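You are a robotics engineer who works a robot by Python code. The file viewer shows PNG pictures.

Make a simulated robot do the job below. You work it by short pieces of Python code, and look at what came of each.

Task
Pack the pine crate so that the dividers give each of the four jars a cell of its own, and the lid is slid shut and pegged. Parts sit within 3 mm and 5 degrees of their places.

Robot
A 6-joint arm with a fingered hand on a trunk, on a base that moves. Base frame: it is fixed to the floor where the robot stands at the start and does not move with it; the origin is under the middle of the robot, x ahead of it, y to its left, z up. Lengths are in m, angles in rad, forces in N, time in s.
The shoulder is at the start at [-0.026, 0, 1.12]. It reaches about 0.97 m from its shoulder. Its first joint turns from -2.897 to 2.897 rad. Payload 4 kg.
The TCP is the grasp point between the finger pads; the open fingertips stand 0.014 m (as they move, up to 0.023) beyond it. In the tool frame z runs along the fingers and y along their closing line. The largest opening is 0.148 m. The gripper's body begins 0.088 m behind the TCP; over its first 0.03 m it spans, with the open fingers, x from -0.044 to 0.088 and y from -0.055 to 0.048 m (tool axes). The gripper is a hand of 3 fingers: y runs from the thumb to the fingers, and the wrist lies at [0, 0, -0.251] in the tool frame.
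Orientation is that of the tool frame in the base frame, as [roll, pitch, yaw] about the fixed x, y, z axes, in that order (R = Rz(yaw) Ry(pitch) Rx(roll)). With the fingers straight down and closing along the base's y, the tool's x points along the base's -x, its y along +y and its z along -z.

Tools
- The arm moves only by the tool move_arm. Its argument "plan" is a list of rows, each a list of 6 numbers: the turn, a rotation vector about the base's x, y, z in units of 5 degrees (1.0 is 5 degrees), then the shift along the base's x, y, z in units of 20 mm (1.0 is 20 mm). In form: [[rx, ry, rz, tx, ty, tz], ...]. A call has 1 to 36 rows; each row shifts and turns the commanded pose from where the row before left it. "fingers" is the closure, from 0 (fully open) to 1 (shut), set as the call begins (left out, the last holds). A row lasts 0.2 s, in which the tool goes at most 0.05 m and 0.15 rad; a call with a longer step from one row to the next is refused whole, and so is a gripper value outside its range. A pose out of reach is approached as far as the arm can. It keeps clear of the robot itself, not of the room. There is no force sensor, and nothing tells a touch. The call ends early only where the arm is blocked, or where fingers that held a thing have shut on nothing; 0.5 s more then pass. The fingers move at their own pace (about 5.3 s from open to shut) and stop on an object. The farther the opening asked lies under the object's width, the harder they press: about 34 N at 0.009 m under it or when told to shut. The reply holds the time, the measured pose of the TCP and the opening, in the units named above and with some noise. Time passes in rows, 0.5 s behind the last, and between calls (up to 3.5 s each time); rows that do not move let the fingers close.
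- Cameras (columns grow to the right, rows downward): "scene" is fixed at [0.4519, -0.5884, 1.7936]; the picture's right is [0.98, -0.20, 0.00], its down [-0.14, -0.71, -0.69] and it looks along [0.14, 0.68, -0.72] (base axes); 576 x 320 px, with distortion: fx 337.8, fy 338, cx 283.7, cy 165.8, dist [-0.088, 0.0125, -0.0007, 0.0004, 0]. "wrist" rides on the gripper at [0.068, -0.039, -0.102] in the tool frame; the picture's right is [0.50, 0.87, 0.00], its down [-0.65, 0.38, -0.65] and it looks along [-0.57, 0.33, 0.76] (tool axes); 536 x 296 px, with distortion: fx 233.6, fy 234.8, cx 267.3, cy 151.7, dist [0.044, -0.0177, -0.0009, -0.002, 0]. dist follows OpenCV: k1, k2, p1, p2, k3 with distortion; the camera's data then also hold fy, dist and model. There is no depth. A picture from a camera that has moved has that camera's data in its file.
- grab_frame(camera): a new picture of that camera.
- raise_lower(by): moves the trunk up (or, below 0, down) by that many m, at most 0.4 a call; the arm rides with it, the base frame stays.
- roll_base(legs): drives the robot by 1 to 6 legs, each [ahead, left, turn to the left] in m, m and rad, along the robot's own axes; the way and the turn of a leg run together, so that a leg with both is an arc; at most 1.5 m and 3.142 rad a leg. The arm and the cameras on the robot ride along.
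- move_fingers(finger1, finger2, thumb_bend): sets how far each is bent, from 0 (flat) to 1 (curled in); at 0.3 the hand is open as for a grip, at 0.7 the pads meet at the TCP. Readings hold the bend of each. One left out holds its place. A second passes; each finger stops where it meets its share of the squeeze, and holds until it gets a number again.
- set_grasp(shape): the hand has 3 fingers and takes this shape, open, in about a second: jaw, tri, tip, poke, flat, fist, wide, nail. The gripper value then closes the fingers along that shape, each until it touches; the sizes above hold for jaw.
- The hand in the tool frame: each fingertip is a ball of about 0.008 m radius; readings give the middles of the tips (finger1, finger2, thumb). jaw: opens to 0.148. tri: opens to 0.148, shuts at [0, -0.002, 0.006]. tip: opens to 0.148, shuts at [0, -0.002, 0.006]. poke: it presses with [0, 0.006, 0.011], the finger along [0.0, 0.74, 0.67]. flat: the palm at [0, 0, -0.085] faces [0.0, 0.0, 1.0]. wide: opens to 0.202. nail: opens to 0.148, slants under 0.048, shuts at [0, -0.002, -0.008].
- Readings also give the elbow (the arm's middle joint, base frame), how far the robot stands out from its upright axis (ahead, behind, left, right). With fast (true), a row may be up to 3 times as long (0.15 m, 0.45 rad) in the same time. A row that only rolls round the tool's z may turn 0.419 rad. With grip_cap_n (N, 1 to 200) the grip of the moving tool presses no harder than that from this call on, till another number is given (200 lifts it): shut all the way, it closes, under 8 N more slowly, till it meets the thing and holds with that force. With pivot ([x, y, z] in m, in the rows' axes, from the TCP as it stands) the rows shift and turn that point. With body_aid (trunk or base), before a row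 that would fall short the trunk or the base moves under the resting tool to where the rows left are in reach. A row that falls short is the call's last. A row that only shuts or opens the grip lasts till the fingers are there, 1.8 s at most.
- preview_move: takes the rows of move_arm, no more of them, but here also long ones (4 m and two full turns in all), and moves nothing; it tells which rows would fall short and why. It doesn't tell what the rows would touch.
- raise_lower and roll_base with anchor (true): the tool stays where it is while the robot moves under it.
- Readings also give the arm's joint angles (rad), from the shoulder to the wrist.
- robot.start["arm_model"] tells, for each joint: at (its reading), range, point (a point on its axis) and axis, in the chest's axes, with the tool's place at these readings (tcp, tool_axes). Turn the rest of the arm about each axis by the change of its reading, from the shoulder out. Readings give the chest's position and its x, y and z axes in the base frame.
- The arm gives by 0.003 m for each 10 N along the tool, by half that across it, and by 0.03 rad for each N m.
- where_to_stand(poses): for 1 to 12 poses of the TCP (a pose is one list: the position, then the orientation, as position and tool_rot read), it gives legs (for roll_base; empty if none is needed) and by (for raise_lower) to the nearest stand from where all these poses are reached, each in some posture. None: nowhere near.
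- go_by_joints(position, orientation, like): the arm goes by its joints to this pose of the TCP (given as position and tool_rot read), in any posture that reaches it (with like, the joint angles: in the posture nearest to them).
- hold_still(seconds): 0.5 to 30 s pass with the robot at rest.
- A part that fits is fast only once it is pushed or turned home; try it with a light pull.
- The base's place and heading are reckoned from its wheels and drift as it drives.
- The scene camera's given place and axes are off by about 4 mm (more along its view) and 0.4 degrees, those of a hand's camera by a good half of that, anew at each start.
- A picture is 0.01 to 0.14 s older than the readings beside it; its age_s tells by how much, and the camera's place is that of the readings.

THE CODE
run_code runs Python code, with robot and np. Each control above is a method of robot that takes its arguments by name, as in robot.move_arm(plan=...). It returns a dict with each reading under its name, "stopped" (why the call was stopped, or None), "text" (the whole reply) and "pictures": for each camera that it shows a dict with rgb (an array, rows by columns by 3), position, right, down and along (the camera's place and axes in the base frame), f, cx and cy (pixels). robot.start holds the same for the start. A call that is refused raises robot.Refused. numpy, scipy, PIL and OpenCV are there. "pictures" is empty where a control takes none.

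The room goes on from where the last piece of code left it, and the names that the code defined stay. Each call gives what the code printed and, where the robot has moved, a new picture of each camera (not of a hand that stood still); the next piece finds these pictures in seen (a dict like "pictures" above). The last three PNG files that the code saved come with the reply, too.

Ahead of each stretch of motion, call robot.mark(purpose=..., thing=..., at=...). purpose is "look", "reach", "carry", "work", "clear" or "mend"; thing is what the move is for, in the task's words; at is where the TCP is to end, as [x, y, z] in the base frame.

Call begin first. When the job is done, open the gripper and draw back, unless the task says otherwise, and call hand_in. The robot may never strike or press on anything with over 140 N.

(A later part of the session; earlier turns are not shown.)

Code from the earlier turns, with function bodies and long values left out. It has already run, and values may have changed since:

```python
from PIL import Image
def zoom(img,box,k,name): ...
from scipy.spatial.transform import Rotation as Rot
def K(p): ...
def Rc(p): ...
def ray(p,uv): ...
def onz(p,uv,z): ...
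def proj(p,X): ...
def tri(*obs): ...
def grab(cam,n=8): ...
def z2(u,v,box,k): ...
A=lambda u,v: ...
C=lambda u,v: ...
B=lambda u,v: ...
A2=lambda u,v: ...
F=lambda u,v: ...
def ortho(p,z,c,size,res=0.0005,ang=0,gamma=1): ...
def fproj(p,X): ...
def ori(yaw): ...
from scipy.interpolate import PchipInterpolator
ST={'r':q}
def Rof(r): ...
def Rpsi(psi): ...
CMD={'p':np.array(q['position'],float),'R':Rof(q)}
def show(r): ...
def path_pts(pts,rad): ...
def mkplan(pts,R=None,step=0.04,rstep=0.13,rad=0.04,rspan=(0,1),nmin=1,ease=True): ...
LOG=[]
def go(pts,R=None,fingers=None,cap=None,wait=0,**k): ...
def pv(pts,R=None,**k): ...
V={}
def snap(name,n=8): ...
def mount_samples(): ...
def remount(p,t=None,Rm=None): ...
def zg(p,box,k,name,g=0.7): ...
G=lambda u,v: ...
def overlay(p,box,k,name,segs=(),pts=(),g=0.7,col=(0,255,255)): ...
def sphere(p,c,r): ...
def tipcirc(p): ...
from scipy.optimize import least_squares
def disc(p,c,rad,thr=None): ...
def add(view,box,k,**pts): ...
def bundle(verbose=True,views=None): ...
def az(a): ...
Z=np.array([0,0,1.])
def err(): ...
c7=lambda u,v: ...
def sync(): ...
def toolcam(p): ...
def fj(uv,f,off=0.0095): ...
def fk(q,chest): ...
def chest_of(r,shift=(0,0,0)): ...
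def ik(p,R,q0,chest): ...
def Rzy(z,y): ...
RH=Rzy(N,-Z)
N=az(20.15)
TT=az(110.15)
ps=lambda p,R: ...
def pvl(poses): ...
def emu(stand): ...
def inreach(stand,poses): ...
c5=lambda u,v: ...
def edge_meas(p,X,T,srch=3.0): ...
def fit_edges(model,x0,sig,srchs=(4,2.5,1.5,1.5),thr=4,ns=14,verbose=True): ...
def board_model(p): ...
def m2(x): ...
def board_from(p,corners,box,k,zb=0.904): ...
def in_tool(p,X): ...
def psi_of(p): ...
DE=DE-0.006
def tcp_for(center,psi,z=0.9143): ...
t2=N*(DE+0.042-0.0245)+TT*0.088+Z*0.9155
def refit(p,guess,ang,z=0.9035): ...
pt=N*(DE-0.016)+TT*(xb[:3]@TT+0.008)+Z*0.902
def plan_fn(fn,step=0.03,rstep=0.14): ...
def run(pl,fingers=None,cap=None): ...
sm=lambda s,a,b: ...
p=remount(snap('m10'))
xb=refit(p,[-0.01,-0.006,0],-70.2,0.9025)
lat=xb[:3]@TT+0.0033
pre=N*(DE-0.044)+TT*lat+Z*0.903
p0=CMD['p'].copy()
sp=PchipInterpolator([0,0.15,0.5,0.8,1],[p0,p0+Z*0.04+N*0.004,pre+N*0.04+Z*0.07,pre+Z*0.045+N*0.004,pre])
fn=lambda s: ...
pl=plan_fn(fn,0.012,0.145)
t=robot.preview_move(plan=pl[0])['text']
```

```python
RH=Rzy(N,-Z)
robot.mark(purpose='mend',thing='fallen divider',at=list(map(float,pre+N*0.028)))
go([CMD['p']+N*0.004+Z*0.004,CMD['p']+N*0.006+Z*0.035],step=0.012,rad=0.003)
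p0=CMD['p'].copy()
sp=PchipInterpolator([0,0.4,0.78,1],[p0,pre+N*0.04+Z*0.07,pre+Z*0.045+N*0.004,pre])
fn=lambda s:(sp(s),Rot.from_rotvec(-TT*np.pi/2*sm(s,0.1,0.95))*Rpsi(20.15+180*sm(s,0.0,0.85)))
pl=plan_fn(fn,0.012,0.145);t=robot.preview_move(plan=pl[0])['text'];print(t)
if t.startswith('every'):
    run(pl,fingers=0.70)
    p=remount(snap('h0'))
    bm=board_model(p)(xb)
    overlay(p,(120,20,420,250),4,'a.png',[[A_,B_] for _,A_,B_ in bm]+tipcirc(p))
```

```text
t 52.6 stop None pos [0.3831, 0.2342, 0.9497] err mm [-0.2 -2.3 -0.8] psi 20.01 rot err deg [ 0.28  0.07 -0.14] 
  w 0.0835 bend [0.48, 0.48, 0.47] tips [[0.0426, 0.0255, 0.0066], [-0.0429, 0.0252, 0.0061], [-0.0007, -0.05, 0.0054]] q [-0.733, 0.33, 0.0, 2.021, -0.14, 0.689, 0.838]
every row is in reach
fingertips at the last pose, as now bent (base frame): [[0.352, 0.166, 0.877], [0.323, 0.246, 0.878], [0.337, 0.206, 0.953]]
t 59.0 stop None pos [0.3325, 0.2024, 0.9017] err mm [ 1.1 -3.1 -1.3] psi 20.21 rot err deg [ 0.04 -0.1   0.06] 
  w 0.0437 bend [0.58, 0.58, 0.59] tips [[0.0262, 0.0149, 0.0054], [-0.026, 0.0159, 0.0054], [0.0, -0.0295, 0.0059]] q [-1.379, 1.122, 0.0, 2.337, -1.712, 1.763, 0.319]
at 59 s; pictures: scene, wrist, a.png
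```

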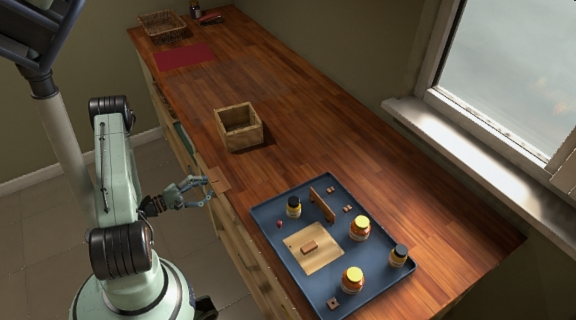

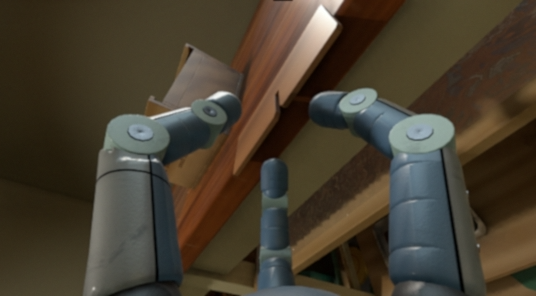

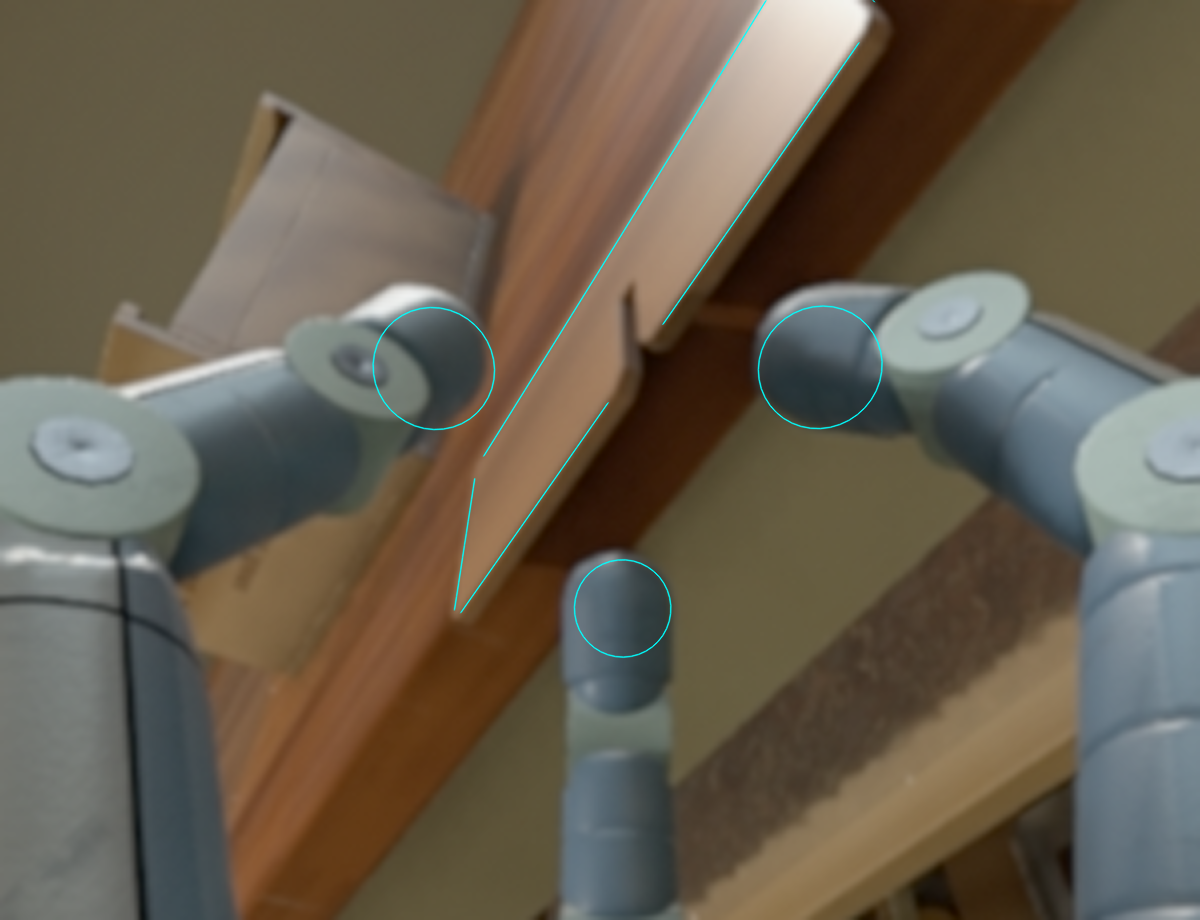

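```python
p=V['h0']
xh=fit_edges(board_model(p),xb,[.003,.003,.003,1,1e-6,1e-6],srchs=(2,1.5,1.2));print(xh,'n',xh[:3]@N-DE,'lat',xh[:3]@TT)
g=N*(DE-0.0178+(xh[:3]-xb[:3])@N*0.5)+TT*(xh[:3]@TT+0.0033)+Z*(xh[2]-0.0017)
go([g-err()],step=0.006)
p=remount(snap('h1'));zg(p,(150,20,400,250),5,'a.png')
def mf(**k):
    r=robot.move_fingers(**k);ST['r']=r;show(r);return r
r=robot.move_arm(plan=[[0]*6],grip_cap_n=6);ST['r']=r
mf(finger1=0.63,finger2=0.63,thumb_bend=0.70)
p=remount(snap('h2'));zg(p,(150,20,400,250),5,'b.png')
```

```text
edges n/med [(13, 0.08), (14, -0.01), (13, 0.02), (14, -0.01), (3, -0.03)] 
sd [0.0004 0.0002 0.0001 0.2607 0.     0.    ]
[  0.3747   0.2144   0.904  -69.8672   0.1235   0.0501] n -0.0002473564673424189 lat 0.07222397131499292
t 60.6 stop None pos [0.3546, 0.2116, 0.9025] err mm [ 0.5 -2.3 -1.1] psi -159.79 rot err deg [-0.02  0.06  0.06] 
  w 0.0437 bend [0.58, 0.58, 0.59] tips [[0.0262, 0.0149, 0.0054], [-0.026, 0.0159, 0.0054], [0.0, -0.0295, 0.0059]] q [-1.299, 1.107, 0.0, 2.33, -1.794, 1.78, 0.29]
t 62.2 stop None pos [0.3545, 0.2115, 0.9026] err mm [ 0.4 -2.4 -1. ] psi 20.21 rot err deg [ 0.02 -0.04  0.06] 
  w 0.0221 bend [0.63, 0.62, 0.65] tips [[0.0188, 0.0117, 0.0057], [-0.0193, 0.0108, 0.0057], [0.0004, -0.0211, 0.0091]] q [-1.299, 1.107, 0.0, 2.33, -1.794, 1.78, 0.29]
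at 62 s; pictures: scene, wrist, a.png, b.png
```

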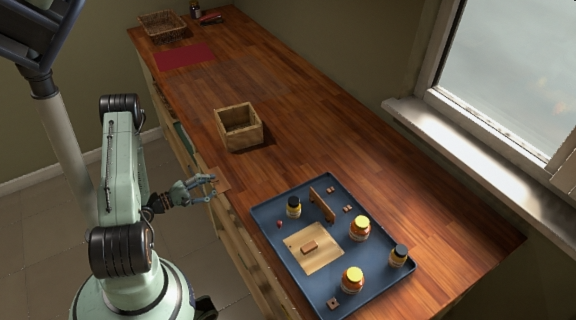

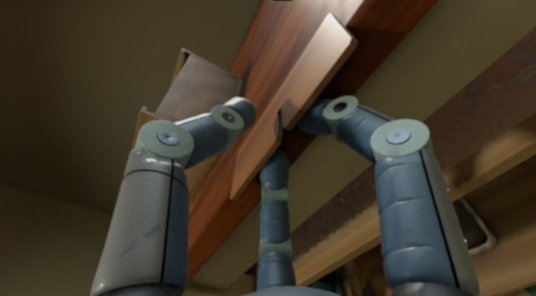

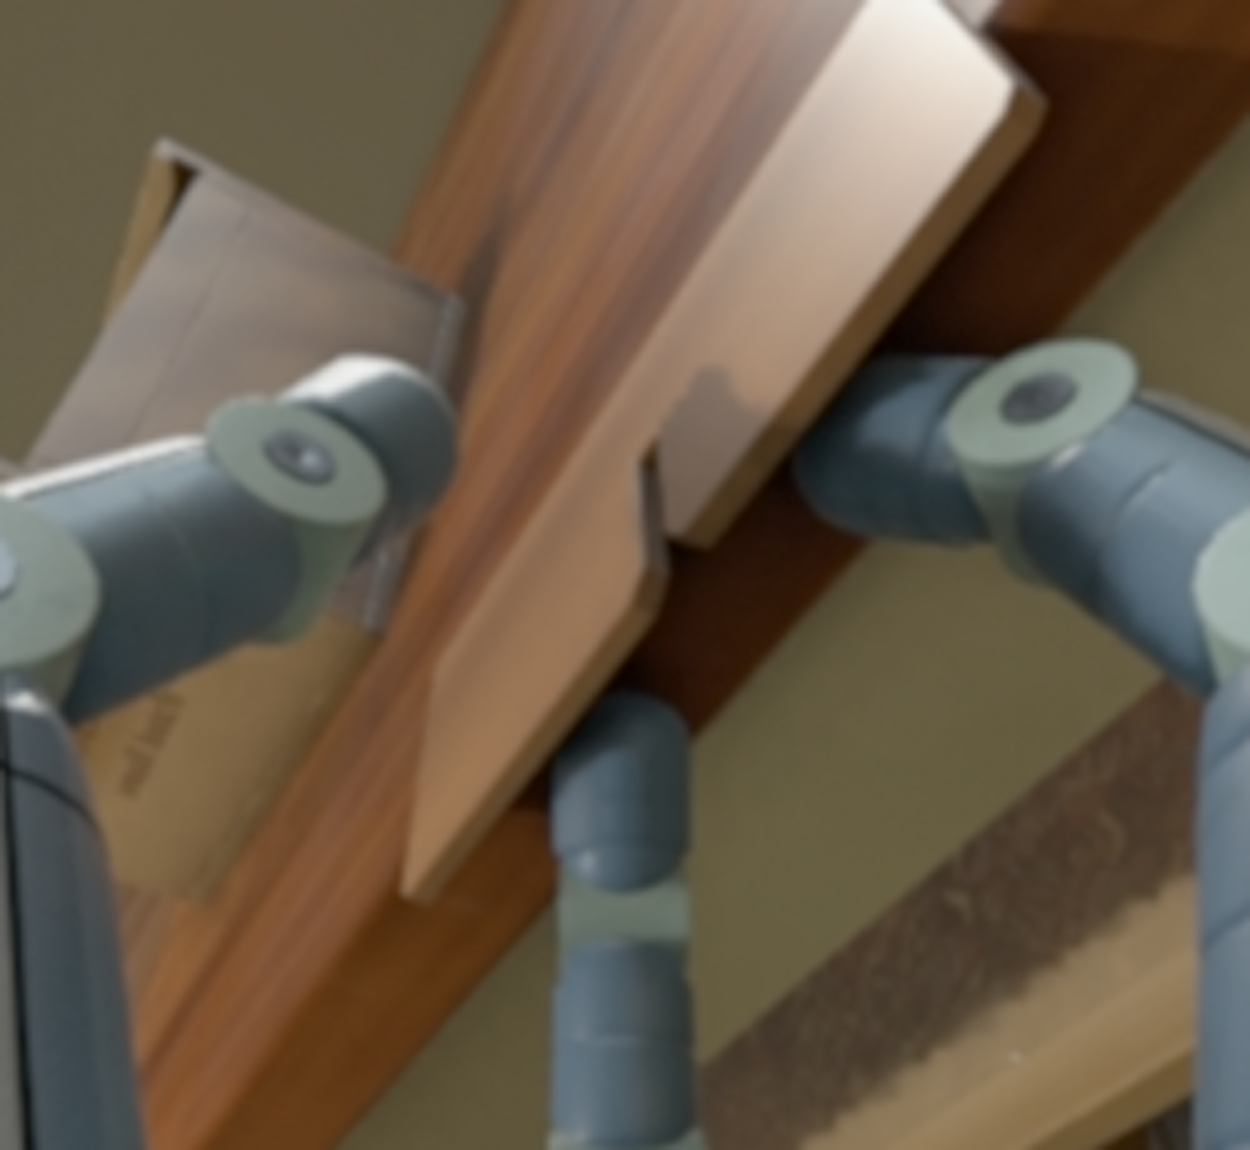

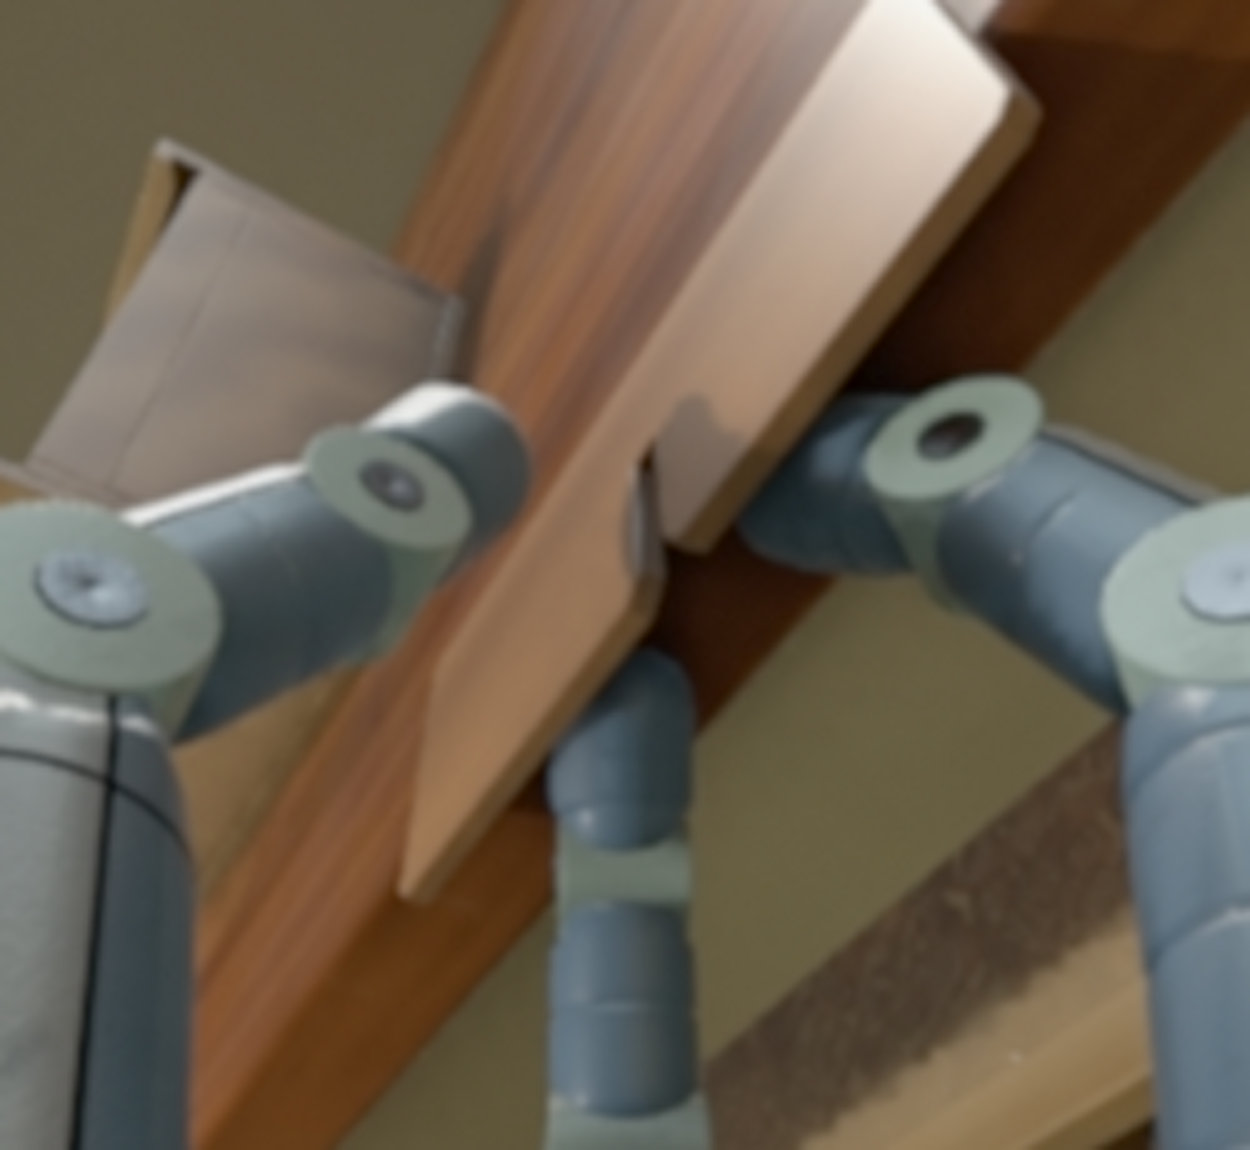

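```python
def tview(p):
    q_=dict(p);q_['tcp']=np.zeros(3);q_['R']=np.eye(3);q_.pop('_sp',None);return remount(q_)
def div_pts(x):
    "x: middle of the top edge in the tool frame (3), rotvec deg (3), L, H, T"
    R=Rot.from_rotvec(np.radians(x[3:6])).as_matrix();return lambda a,w,h:x[:3]+R@np.array([a,w*x[8]/2,h])
def div_wire(x):
    P=div_pts(x);L,H=x[6]/2,x[7]
    return [[P(-L,-1,0),P(L,-1,0)],[P(-L,1,0),P(L,1,0)],[P(-L,-1,H),P(L,-1,H)],[P(L,-1,0),P(L,-1,H)],[P(-L,-1,0),P(-L,-1,H)],[P(L,1,0),P(L,1,H)]]
def div_model(p,bot=((0.02,0.057),),far=(0.004,0.02),top=((0.022,0.057),(-0.057,-0.015)),endw=-1):
    def m(x):
        P=div_pts(x);L,H=x[6]/2,x[7];S=[]
        for a,b in top: S+=[(p,P(a,-1,0),P(b,-1,0)),(p,P(a,1,0),P(b,1,0))]
        for a,b in bot: S.append((p,P(a,-1,H),P(b,-1,H)))
        S.append((p,P(L,endw,.004),P(L,endw,H-.004)));S.append((p,P(-L,-1,far[0]),P(-L,-1,far[1])))
        return S
    return m
for n in('h1','h2'):
    t=tview(V[n]);x0=np.array([0.003,0.0,-0.003,0,0,0,.1235,.05,.0043])
    xd=fit_edges(div_model(t,bot=((0.01,0.057),(-.057,-.01)),far=(.004,.046)),x0,[.003,.003,.003,3,2,2,1e-6,1e-6,.001],srchs=(3,2,1.5,1.2));print(n,xd)
overlay(t,(170,0,400,220),5,'a.png',div_wire(xd)+tipcirc(t));
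print(ST['r']['text'])
```

```text
edges n/med [(14, 0.01), (14, -0.06), (14, -0.09), (14, 0.09), (14, 0.09), (14, -0.03), (4, 0.02), (14, -0.05)] 
sd [0.0002 0.0003 0.0006 0.1451 0.3987 0.1736 0.     0.     0.0001]
h1 [ 0.0017  0.0013 -0.0012  0.3681 -0.5295  0.2633  0.1235  0.05    0.0035]
edges n/med [(14, 0.01), (14, -0.1), (14, -0.11), (13, 0.18), (14, 0.01), (14, 0.0), (3, -0.04), (14, -0.01)] 
sd [0.0002 0.0003 0.0007 0.157  0.461  0.1943 0.     0.     0.0001]
h2 [ 0.0027  0.0003 -0.0032 -0.2301  0.1076  0.1098  0.1235  0.05    0.0034]
time: 62.2
position: [0.3545, 0.2115, 0.9026]
tool_rot: [-1.57, 0.0, -1.218]
grip_width: 0.0221
shape: fingers
bend: [0.63, 0.62, 0.65]
fingertips: [[0.0188, 0.0117, 0.0057], [-0.0193, 0.0108, 0.0057], [0.0004, -0.0211, 0.0091]]
joint angles: [-1.299, 1.107, 0.0, 2.33, -1.794, 1.78, 0.29]
elbow: [0.1585, 0.2057, 1.2393]
trunk travel left (down, up): [-0.27, 0.047]
robot x, y, heading: [0.1918, -0.1416, 0.351]
stands out: [0.292, 0.281, 0.412, 0.26]
chest position: [0.142, -0.1627, 1.1245]
chest axes: [[0.9302, 0.3405, -0.1372], [-0.3437, 0.9391, 0.0], [0.1289, 0.0472, 0.9905]]
at 62 s; pictures: a.png
```

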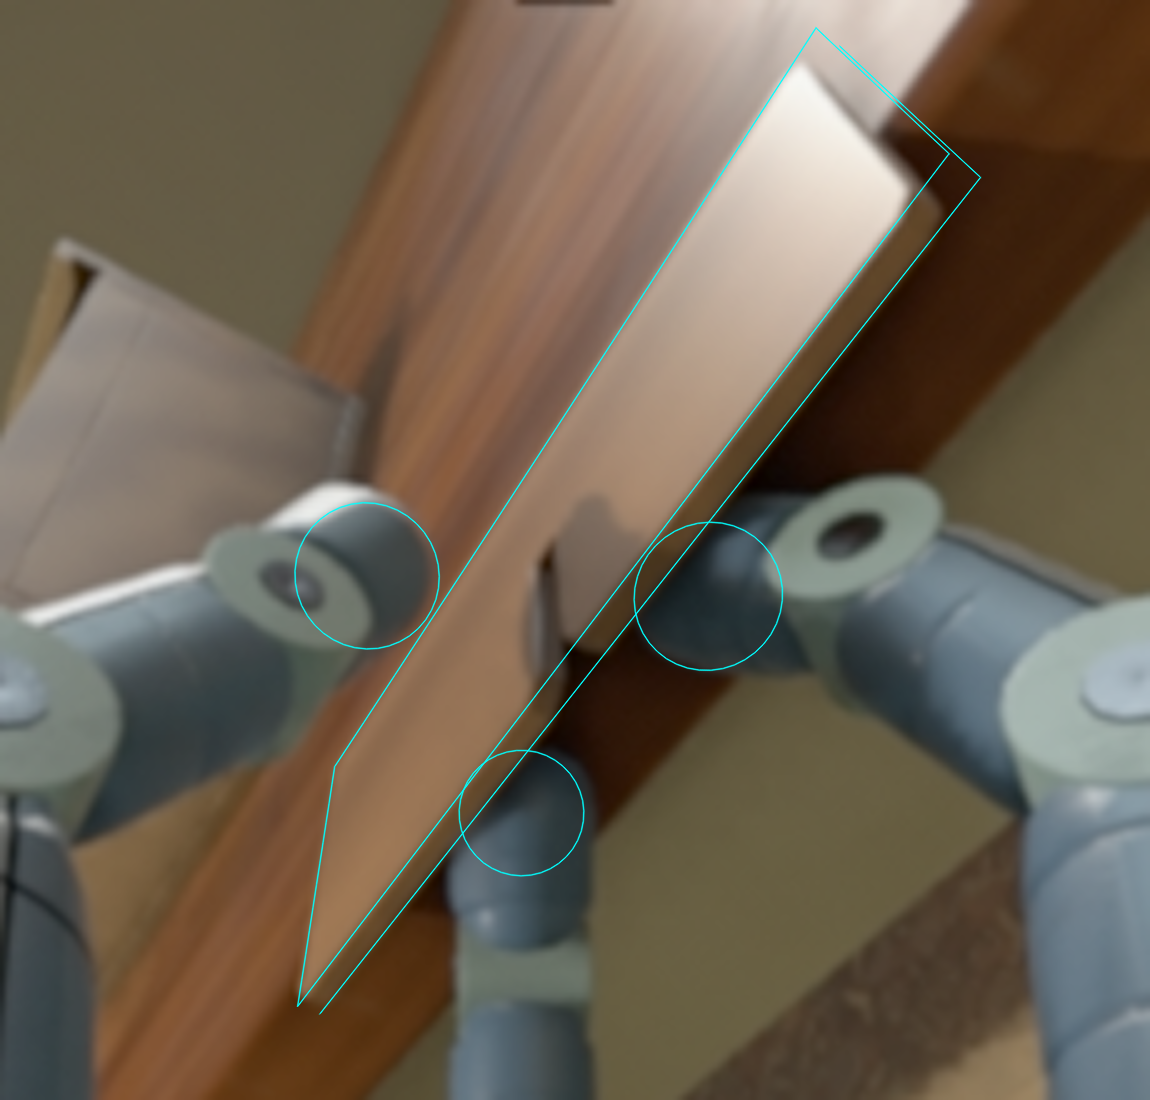

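```python
for n in('h1','h2'):
    t=tview(V[n]);x0=np.array([-0.002,0.001,0.001,0,0,0,.1235,.05,.004])
    xd=fit_edges(div_model(t,bot=((0.01,0.057),(-.057,-.01)),far=(.004,.046)),x0,[.003,.003,.003,3,2,2,1e-6,1e-6,.001],srchs=(5,3,2,1.5,1.2));print(n,xd)
overlay(t,(170,0,400,220),5,'a.png',div_wire(xd)+tipcirc(t),[div_pts(xd)(0.006,-1,0.025)]);
def mj(x):
    out=[]
    for n in('h0','h1'): out+=board_model(V[n])(x)
    return out
xj=fit_edges(mj,np.r_[xb[:2],0.903,xb[3:]],[.003,.003,.003,1,.003,.002],srchs=(3,2,1.5,1.2));print(xj,'n',xj[:3]@N-DE,'lat',xj[:3]@TT,'tcp n',V['h2']['tcp']@N-DE,V['h2']['tcp']@TT)
```

```text
edges n/med [(14, 0.0), (14, 0.01), (14, 0.0), (14, 0.0), (14, -0.04), (14, 0.1), (14, 0.01), (14, -0.01)] 
sd [0.0001 0.0002 0.0005 0.1266 0.2238 0.1038 0.     0.     0.0001]
h1 [-0.0005 -0.0002 -0.0005  0.4424  0.2531 -0.0912  0.1235  0.05    0.    ]
edges n/med [(14, 0.0), (14, -0.01), (14, 0.0), (14, -0.01), (14, -0.05), (14, 0.09), (14, 0.01), (14, -0.0)] 
sd [0.0001 0.0002 0.0005 0.1283 0.2241 0.1036 0.     0.     0.0001]
h2 [-0.001  -0.0003 -0.0006  0.1998  0.5174 -0.094   0.1235  0.05    0.    ]
edges n/med [(14, 0.09), (14, -0.11), (14, -0.01), (14, -0.1), (14, -0.19), (14, -0.0), (14, 0.01), (14, 0.11), (14, 0.1), (14, 0.21)] 
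sd [0.0008 0.0008 0.0003 0.1263 0.001  0.0005]
[  0.3801   0.2228   0.9017 -69.8657   0.126    0.0525] n 0.007755762188777993 lat 0.07824698316039978 tcp n -0.0202206151162882 0.07643709678313494
at 62 s; pictures: a.png
```

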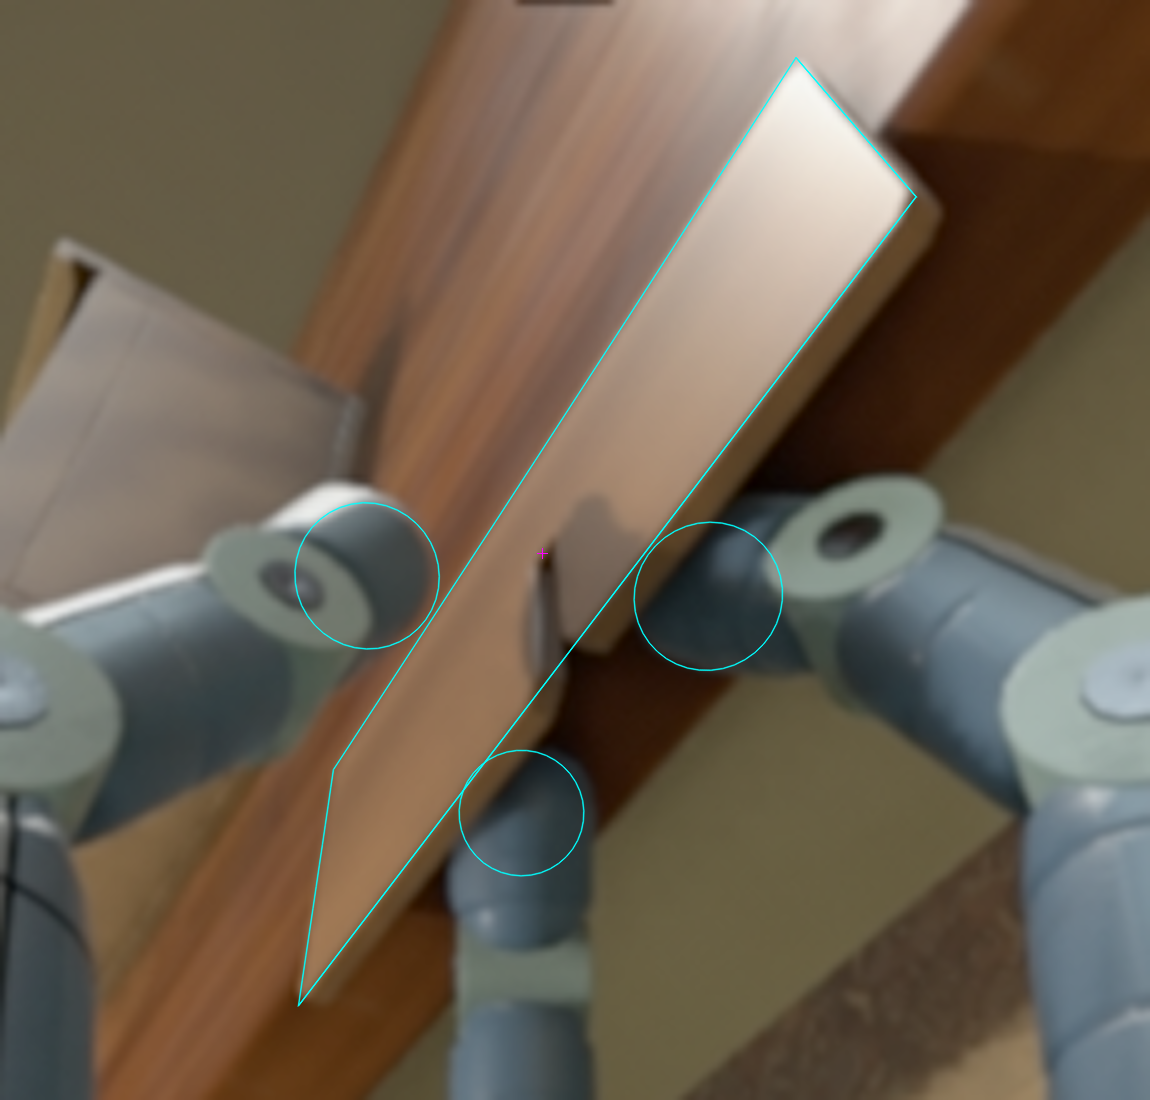

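```python
mf(finger1=0.61,finger2=0.61,thumb_bend=0.65)
go([CMD['p']+N*0.003+TT*0.0035],step=0.002)
p=remount(snap('h3'));t=tview(p)
def fit_div(t,x0,L=.1235,srchs=(5,3,2,1.5,1.2),**k):
    x0=np.array(x0,float);x0[6:]=[L,.05,.004]
    x=fit_edges(div_model(t,**k),x0,[.003,.003,.003,4,3,3,1e-6,1e-6,1e-6],srchs=srchs);print('div',x[:3]*1000,x[3:6]);return x
xd=fit_div(t,[0.0025,0.0017,-0.0036,0,0,0,0,0,0],bot=((0.01,0.057),(-.057,-.01)),far=(.004,.046))
overlay(t,(170,0,400,220),5,'a.png',div_wire(xd)+tipcirc(t),[div_pts(xd)(0.006,-1,0.025)]);
```

```text
t 63.1 stop None pos [0.3545, 0.2115, 0.9026] err mm [ 0.4 -2.4 -1. ] psi 20.21 rot err deg [ 0.02 -0.04  0.06] 
  w 0.0213 bend [0.61, 0.61, 0.65] tips [[0.0212, 0.0117, 0.0069], [-0.0212, 0.0118, 0.0062], [0.0, -0.0168, 0.0063]] q [-1.299, 1.107, 0.0, 2.33, -1.794, 1.78, 0.29]
t 64.0 stop None pos [0.3561, 0.2164, 0.9032] err mm [ 0.4 -1.9 -0.4] psi -48.08 rot err deg [-0.09 -0.08  0.06] 
  w 0.0212 bend [0.61, 0.61, 0.65] tips [[0.0212, 0.0117, 0.0069], [-0.0212, 0.0118, 0.0062], [0.0, -0.0168, 0.0063]] q [-1.292, 1.103, 0.0, 2.321, -1.803, 1.78, 0.276]
edges n/med [(14, -0.39), (14, 0.4), (14, -0.4), (14, 0.29), (14, -0.01), (7, -0.12), (14, 0.01), (14, 0.11)] 
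sd [0.0001 0.0002 0.0005 0.1515 0.2295 0.1155 0.     0.     0.    ]
div [ 1.5788  2.3911 -2.0832] [0.5417 0.2163 0.2201]
at 64 s; pictures: scene, wrist, a.png
```

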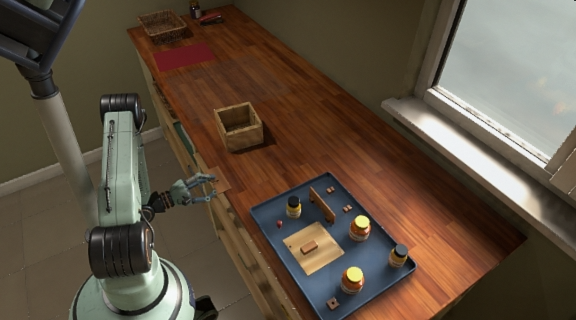

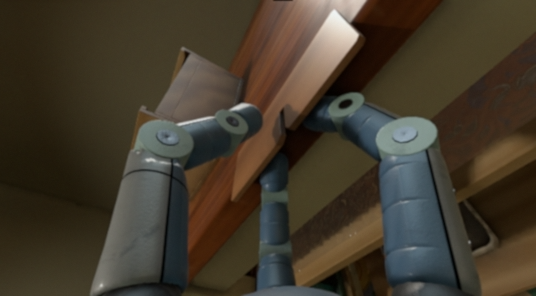

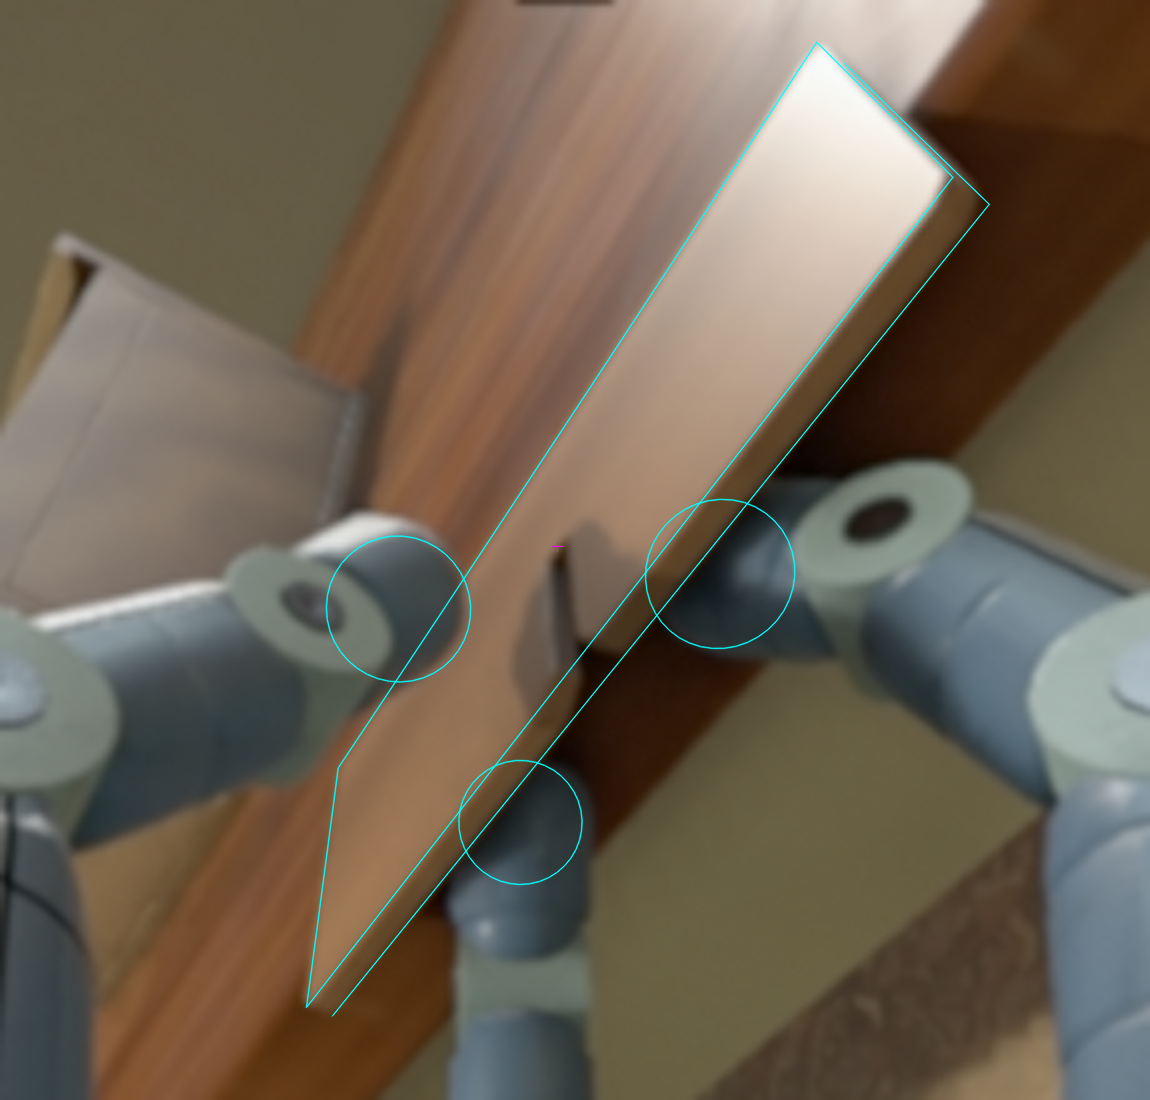

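```python
mf(finger1=0.625,finger2=0.625,thumb_bend=0.73)
def hold(s=0.5):
    r=robot.hold_still(seconds=s);ST['r']=r;show(r);return r
hold(1.0)
p=remount(snap('h4'));t=tview(p)
xd=fit_div(t,xd,bot=((0.015,0.057),),far=(.004,.04))
overlay(t,(170,0,400,220),5,'a.png',div_wire(xd)+tipcirc(t),[div_pts(xd)(0.006,-1,0.025)]);
```

```text
t 65.3 stop None pos [0.3558, 0.2165, 0.9032] err mm [ 0.1 -1.8 -0.4] psi 20.21 rot err deg [ 0.02 -0.04  0.06] 
  w 0.0112 bend [0.62, 0.62, 0.71] tips [[0.0201, 0.0122, 0.0059], [-0.0198, 0.0121, 0.0056], [0.0002, -0.0057, 0.0048]] q [-1.292, 1.103, 0.0, 2.321, -1.803, 1.78, 0.278]
t 66.3 stop None pos [0.3558, 0.2165, 0.9032] err mm [ 0.1 -1.8 -0.4] psi 20.21 rot err deg [ 0.02 -0.04  0.06] 
  w 0.0105 bend [0.62, 0.62, 0.73] tips [[0.0201, 0.0122, 0.0059], [-0.0198, 0.0121, 0.0056], [0.0, -0.0037, 0.0039]] q [-1.292, 1.103, 0.0, 2.321, -1.803, 1.78, 0.278]
edges n/med [(0, None), (14, -0.01), (0, None), (14, 0.02), (12, -0.02), (12, -0.06), (9, 0.11)] 
sd [0.0001 0.0003 0.0005 0.2548 0.271  0.1835 0.     0.     0.    ]
div [ 2.0631  4.8279 -0.2913] [8.6231 0.2597 0.2855]
at 66 s; pictures: scene, wrist, a.png
```

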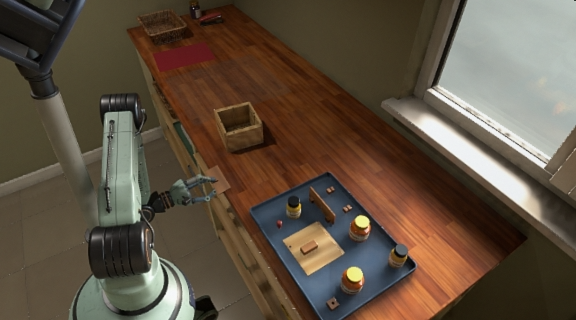

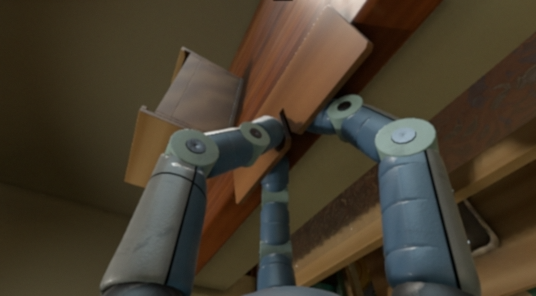

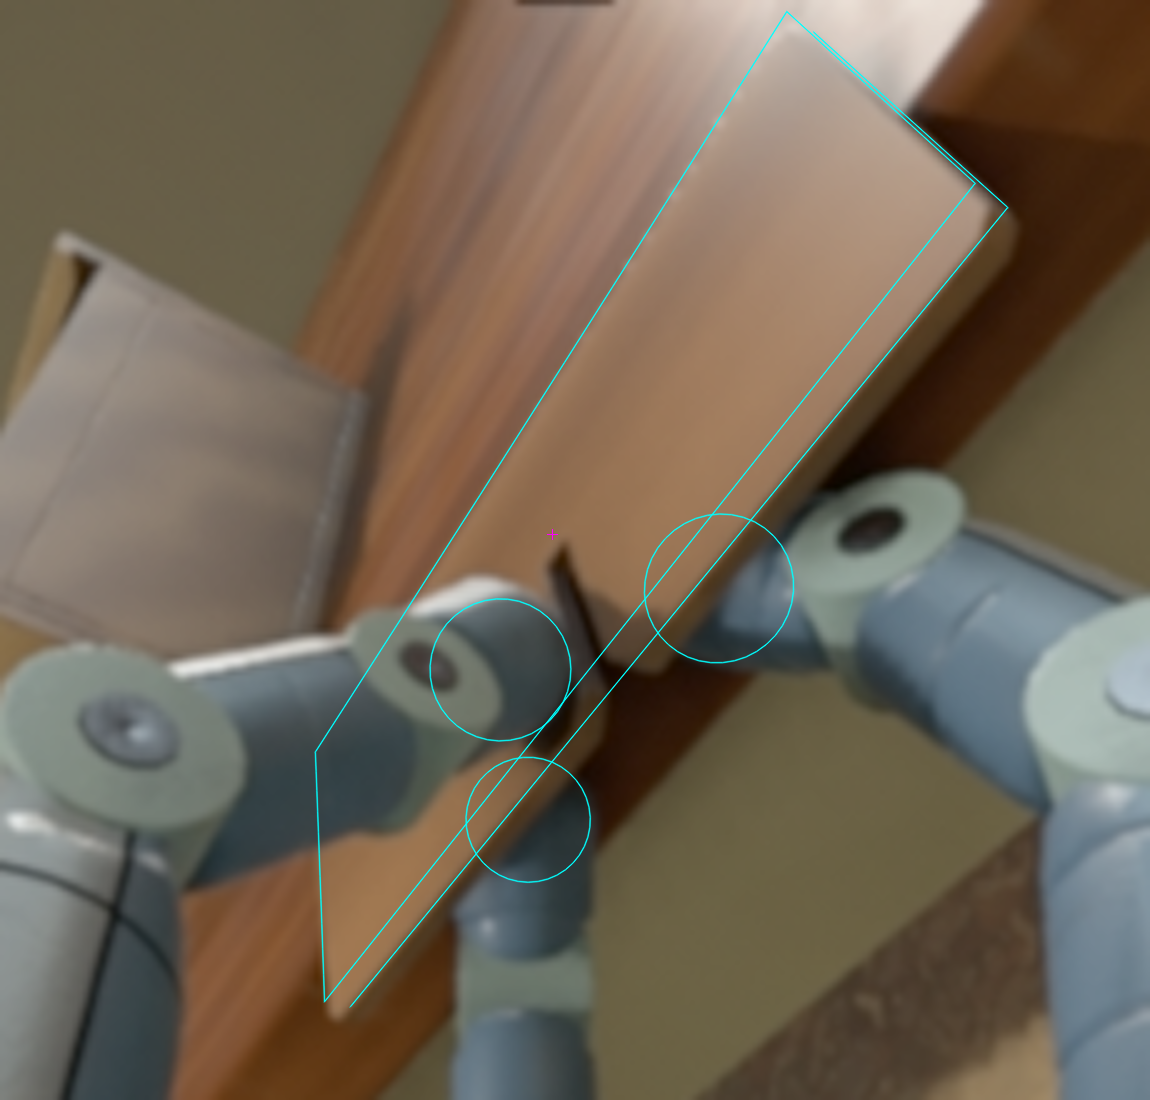

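```python
def pnp_div(t,obs,x0):
    "obs: [((a,w,h),uv)]"
    x0=np.array(x0,float)
    def f(y):
        x=x0.copy();x[:3]+=y[:3]*1e-3;x[3:6]+=y[3:];P=div_pts(x)
        return np.r_[np.concatenate([fproj(t,P(*m))-uv for m,uv in obs]),y*0.02]
    y=least_squares(f,np.zeros(6)).x;x=x0.copy();x[:3]+=y[:3]*1e-3;x[3:6]+=y[3:];return x
zz=lambda u,v:np.array(z2(u,v,(170,0),5));L2=.06175
xd=pnp_div(t,[((L2,-1,.05),zz(790,15)),((L2,-1,0),zz(998,208)),((-L2,-1,0),zz(330,1025)),((.006,-1,.025),zz(557,550))],xd)
DV=dict(bot=((0.015,0.057),),far=(.004,.02))
xd=fit_div(t,xd,srchs=(2,1.5,1.2),**DV)
hold(2.0)
p=remount(snap('h5'));t=tview(p);xd=fit_div(t,xd,srchs=(2.5,1.5,1.2),**DV)
overlay(t,(170,0,400,220),5,'a.png',div_wire(xd)+tipcirc(t),[div_pts(xd)(0.006,-1,0.025)]);
```

```text
edges n/med [(14, -0.33), (12, 0.57), (14, -0.3), (13, 0.49), (12, -0.14), (12, -0.08), (14, 0.1)] 
sd [0.0001 0.0002 0.0004 0.2311 0.2574 0.1829 0.     0.     0.    ]
div [ 2.0049  6.2991 -4.0844] [11.6928  0.4172  0.232 ]
t 68.3 stop None pos [0.3558, 0.2165, 0.9032] err mm [ 0.1 -1.8 -0.4] psi 20.21 rot err deg [ 0.02 -0.04  0.06] 
  w 0.0105 bend [0.62, 0.62, 0.73] tips [[0.0201, 0.0122, 0.0059], [-0.0198, 0.0121, 0.0056], [0.0, -0.0037, 0.0039]] q [-1.292, 1.103, 0.0, 2.321, -1.803, 1.78, 0.278]
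edges n/med [(14, -0.31), (11, 0.69), (14, -0.31), (13, 0.49), (12, -0.08), (12, -0.07), (14, 0.11)] 
sd [0.0001 0.0002 0.0004 0.2259 0.2631 0.1855 0.     0.     0.    ]
div [ 1.9927  6.2884 -4.0868] [11.6746  0.4513  0.2384]
at 68 s; pictures: scene, wrist, a.png
```

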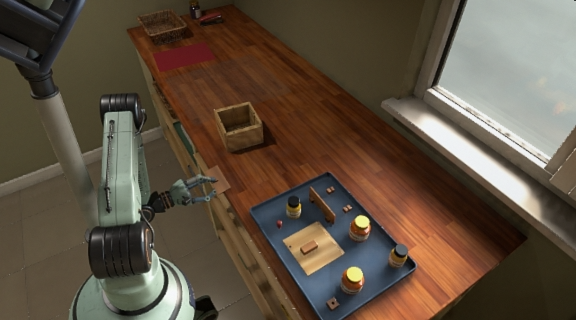

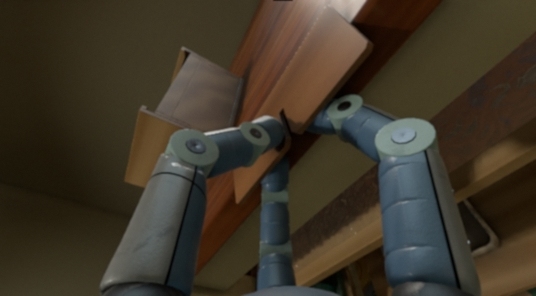

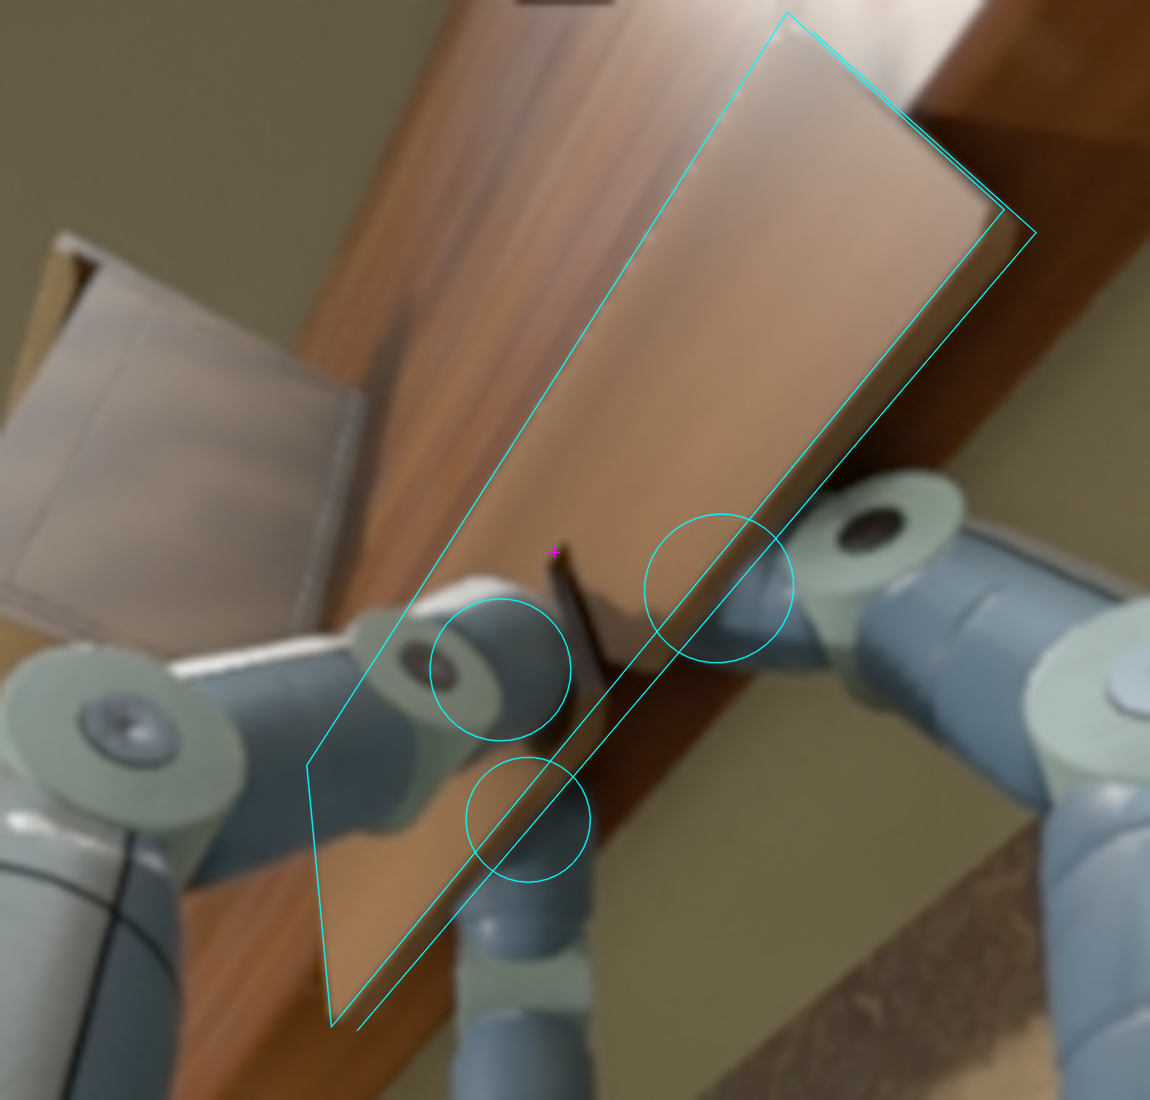

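```python
mf(finger1=0.645,finger2=0.645)
p=remount(snap('h6'));t=tview(p);xd=fit_div(t,xd,srchs=(3,2,1.5,1.2),**DV)
overlay(t,(170,0,400,220),5,'a.png',div_wire(xd)+tipcirc(t),[div_pts(xd)(0.006,-1,0.025)]);
go([CMD['p']+Z*0.012],step=0.004)
p=remount(snap('h7'));t=tview(p);xd=fit_div(t,xd,srchs=(3,2,1.5,1.2),**DV)
overlay(t,(170,0,400,220),5,'b.png',div_wire(xd)+tipcirc(t),[div_pts(xd)(0.006,-1,0.025)]);
```

```text
t 69.1 stop None pos [0.3558, 0.2165, 0.9032] err mm [ 0.1 -1.8 -0.4] psi -159.79 rot err deg [-0.02  0.06  0.06] 
  w 0.0106 bend [0.62, 0.62, 0.72] tips [[0.0202, 0.0107, 0.0065], [-0.0178, 0.0109, 0.007], [0.0002, -0.0046, 0.0051]] q [-1.292, 1.103, 0.0, 2.321, -1.803, 1.78, 0.278]
edges n/med [(10, -0.55), (3, 0.2), (13, 0.06), (9, 0.46), (13, -0.09), (12, 0.03), (14, 0.05)] 
sd [0.0001 0.0002 0.0005 0.2809 0.2493 0.1904 0.     0.     0.    ]
div [ 0.9424  6.1307 -2.2919] [12.3682  2.5988  0.5209]
t 70.2 stop None pos [0.3572, 0.2157, 0.9147] err mm [ 1.5 -2.6 -0.9] psi -159.79 rot err deg [-0.02  0.06  0.06] 
  w 0.0106 bend [0.62, 0.62, 0.72] tips [[0.0202, 0.0107, 0.0065], [-0.0178, 0.0109, 0.007], [0.0002, -0.0046, 0.0051]] q [-1.297, 1.07, 0.0, 2.342, -1.801, 1.775, 0.265]
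edges n/med [(11, -0.47), (4, 0.41), (11, 0.28), (7, -0.02), (13, 0.07), (11, 0.0), (14, -0.12)] 
sd [0.0001 0.0003 0.0005 0.3033 0.3326 0.2313 0.     0.     0.    ]
div [ 0.6759  6.7173 -1.3583] [12.4678  1.7162  0.5205]
at 70 s; pictures: scene, wrist, a.png, b.png
```

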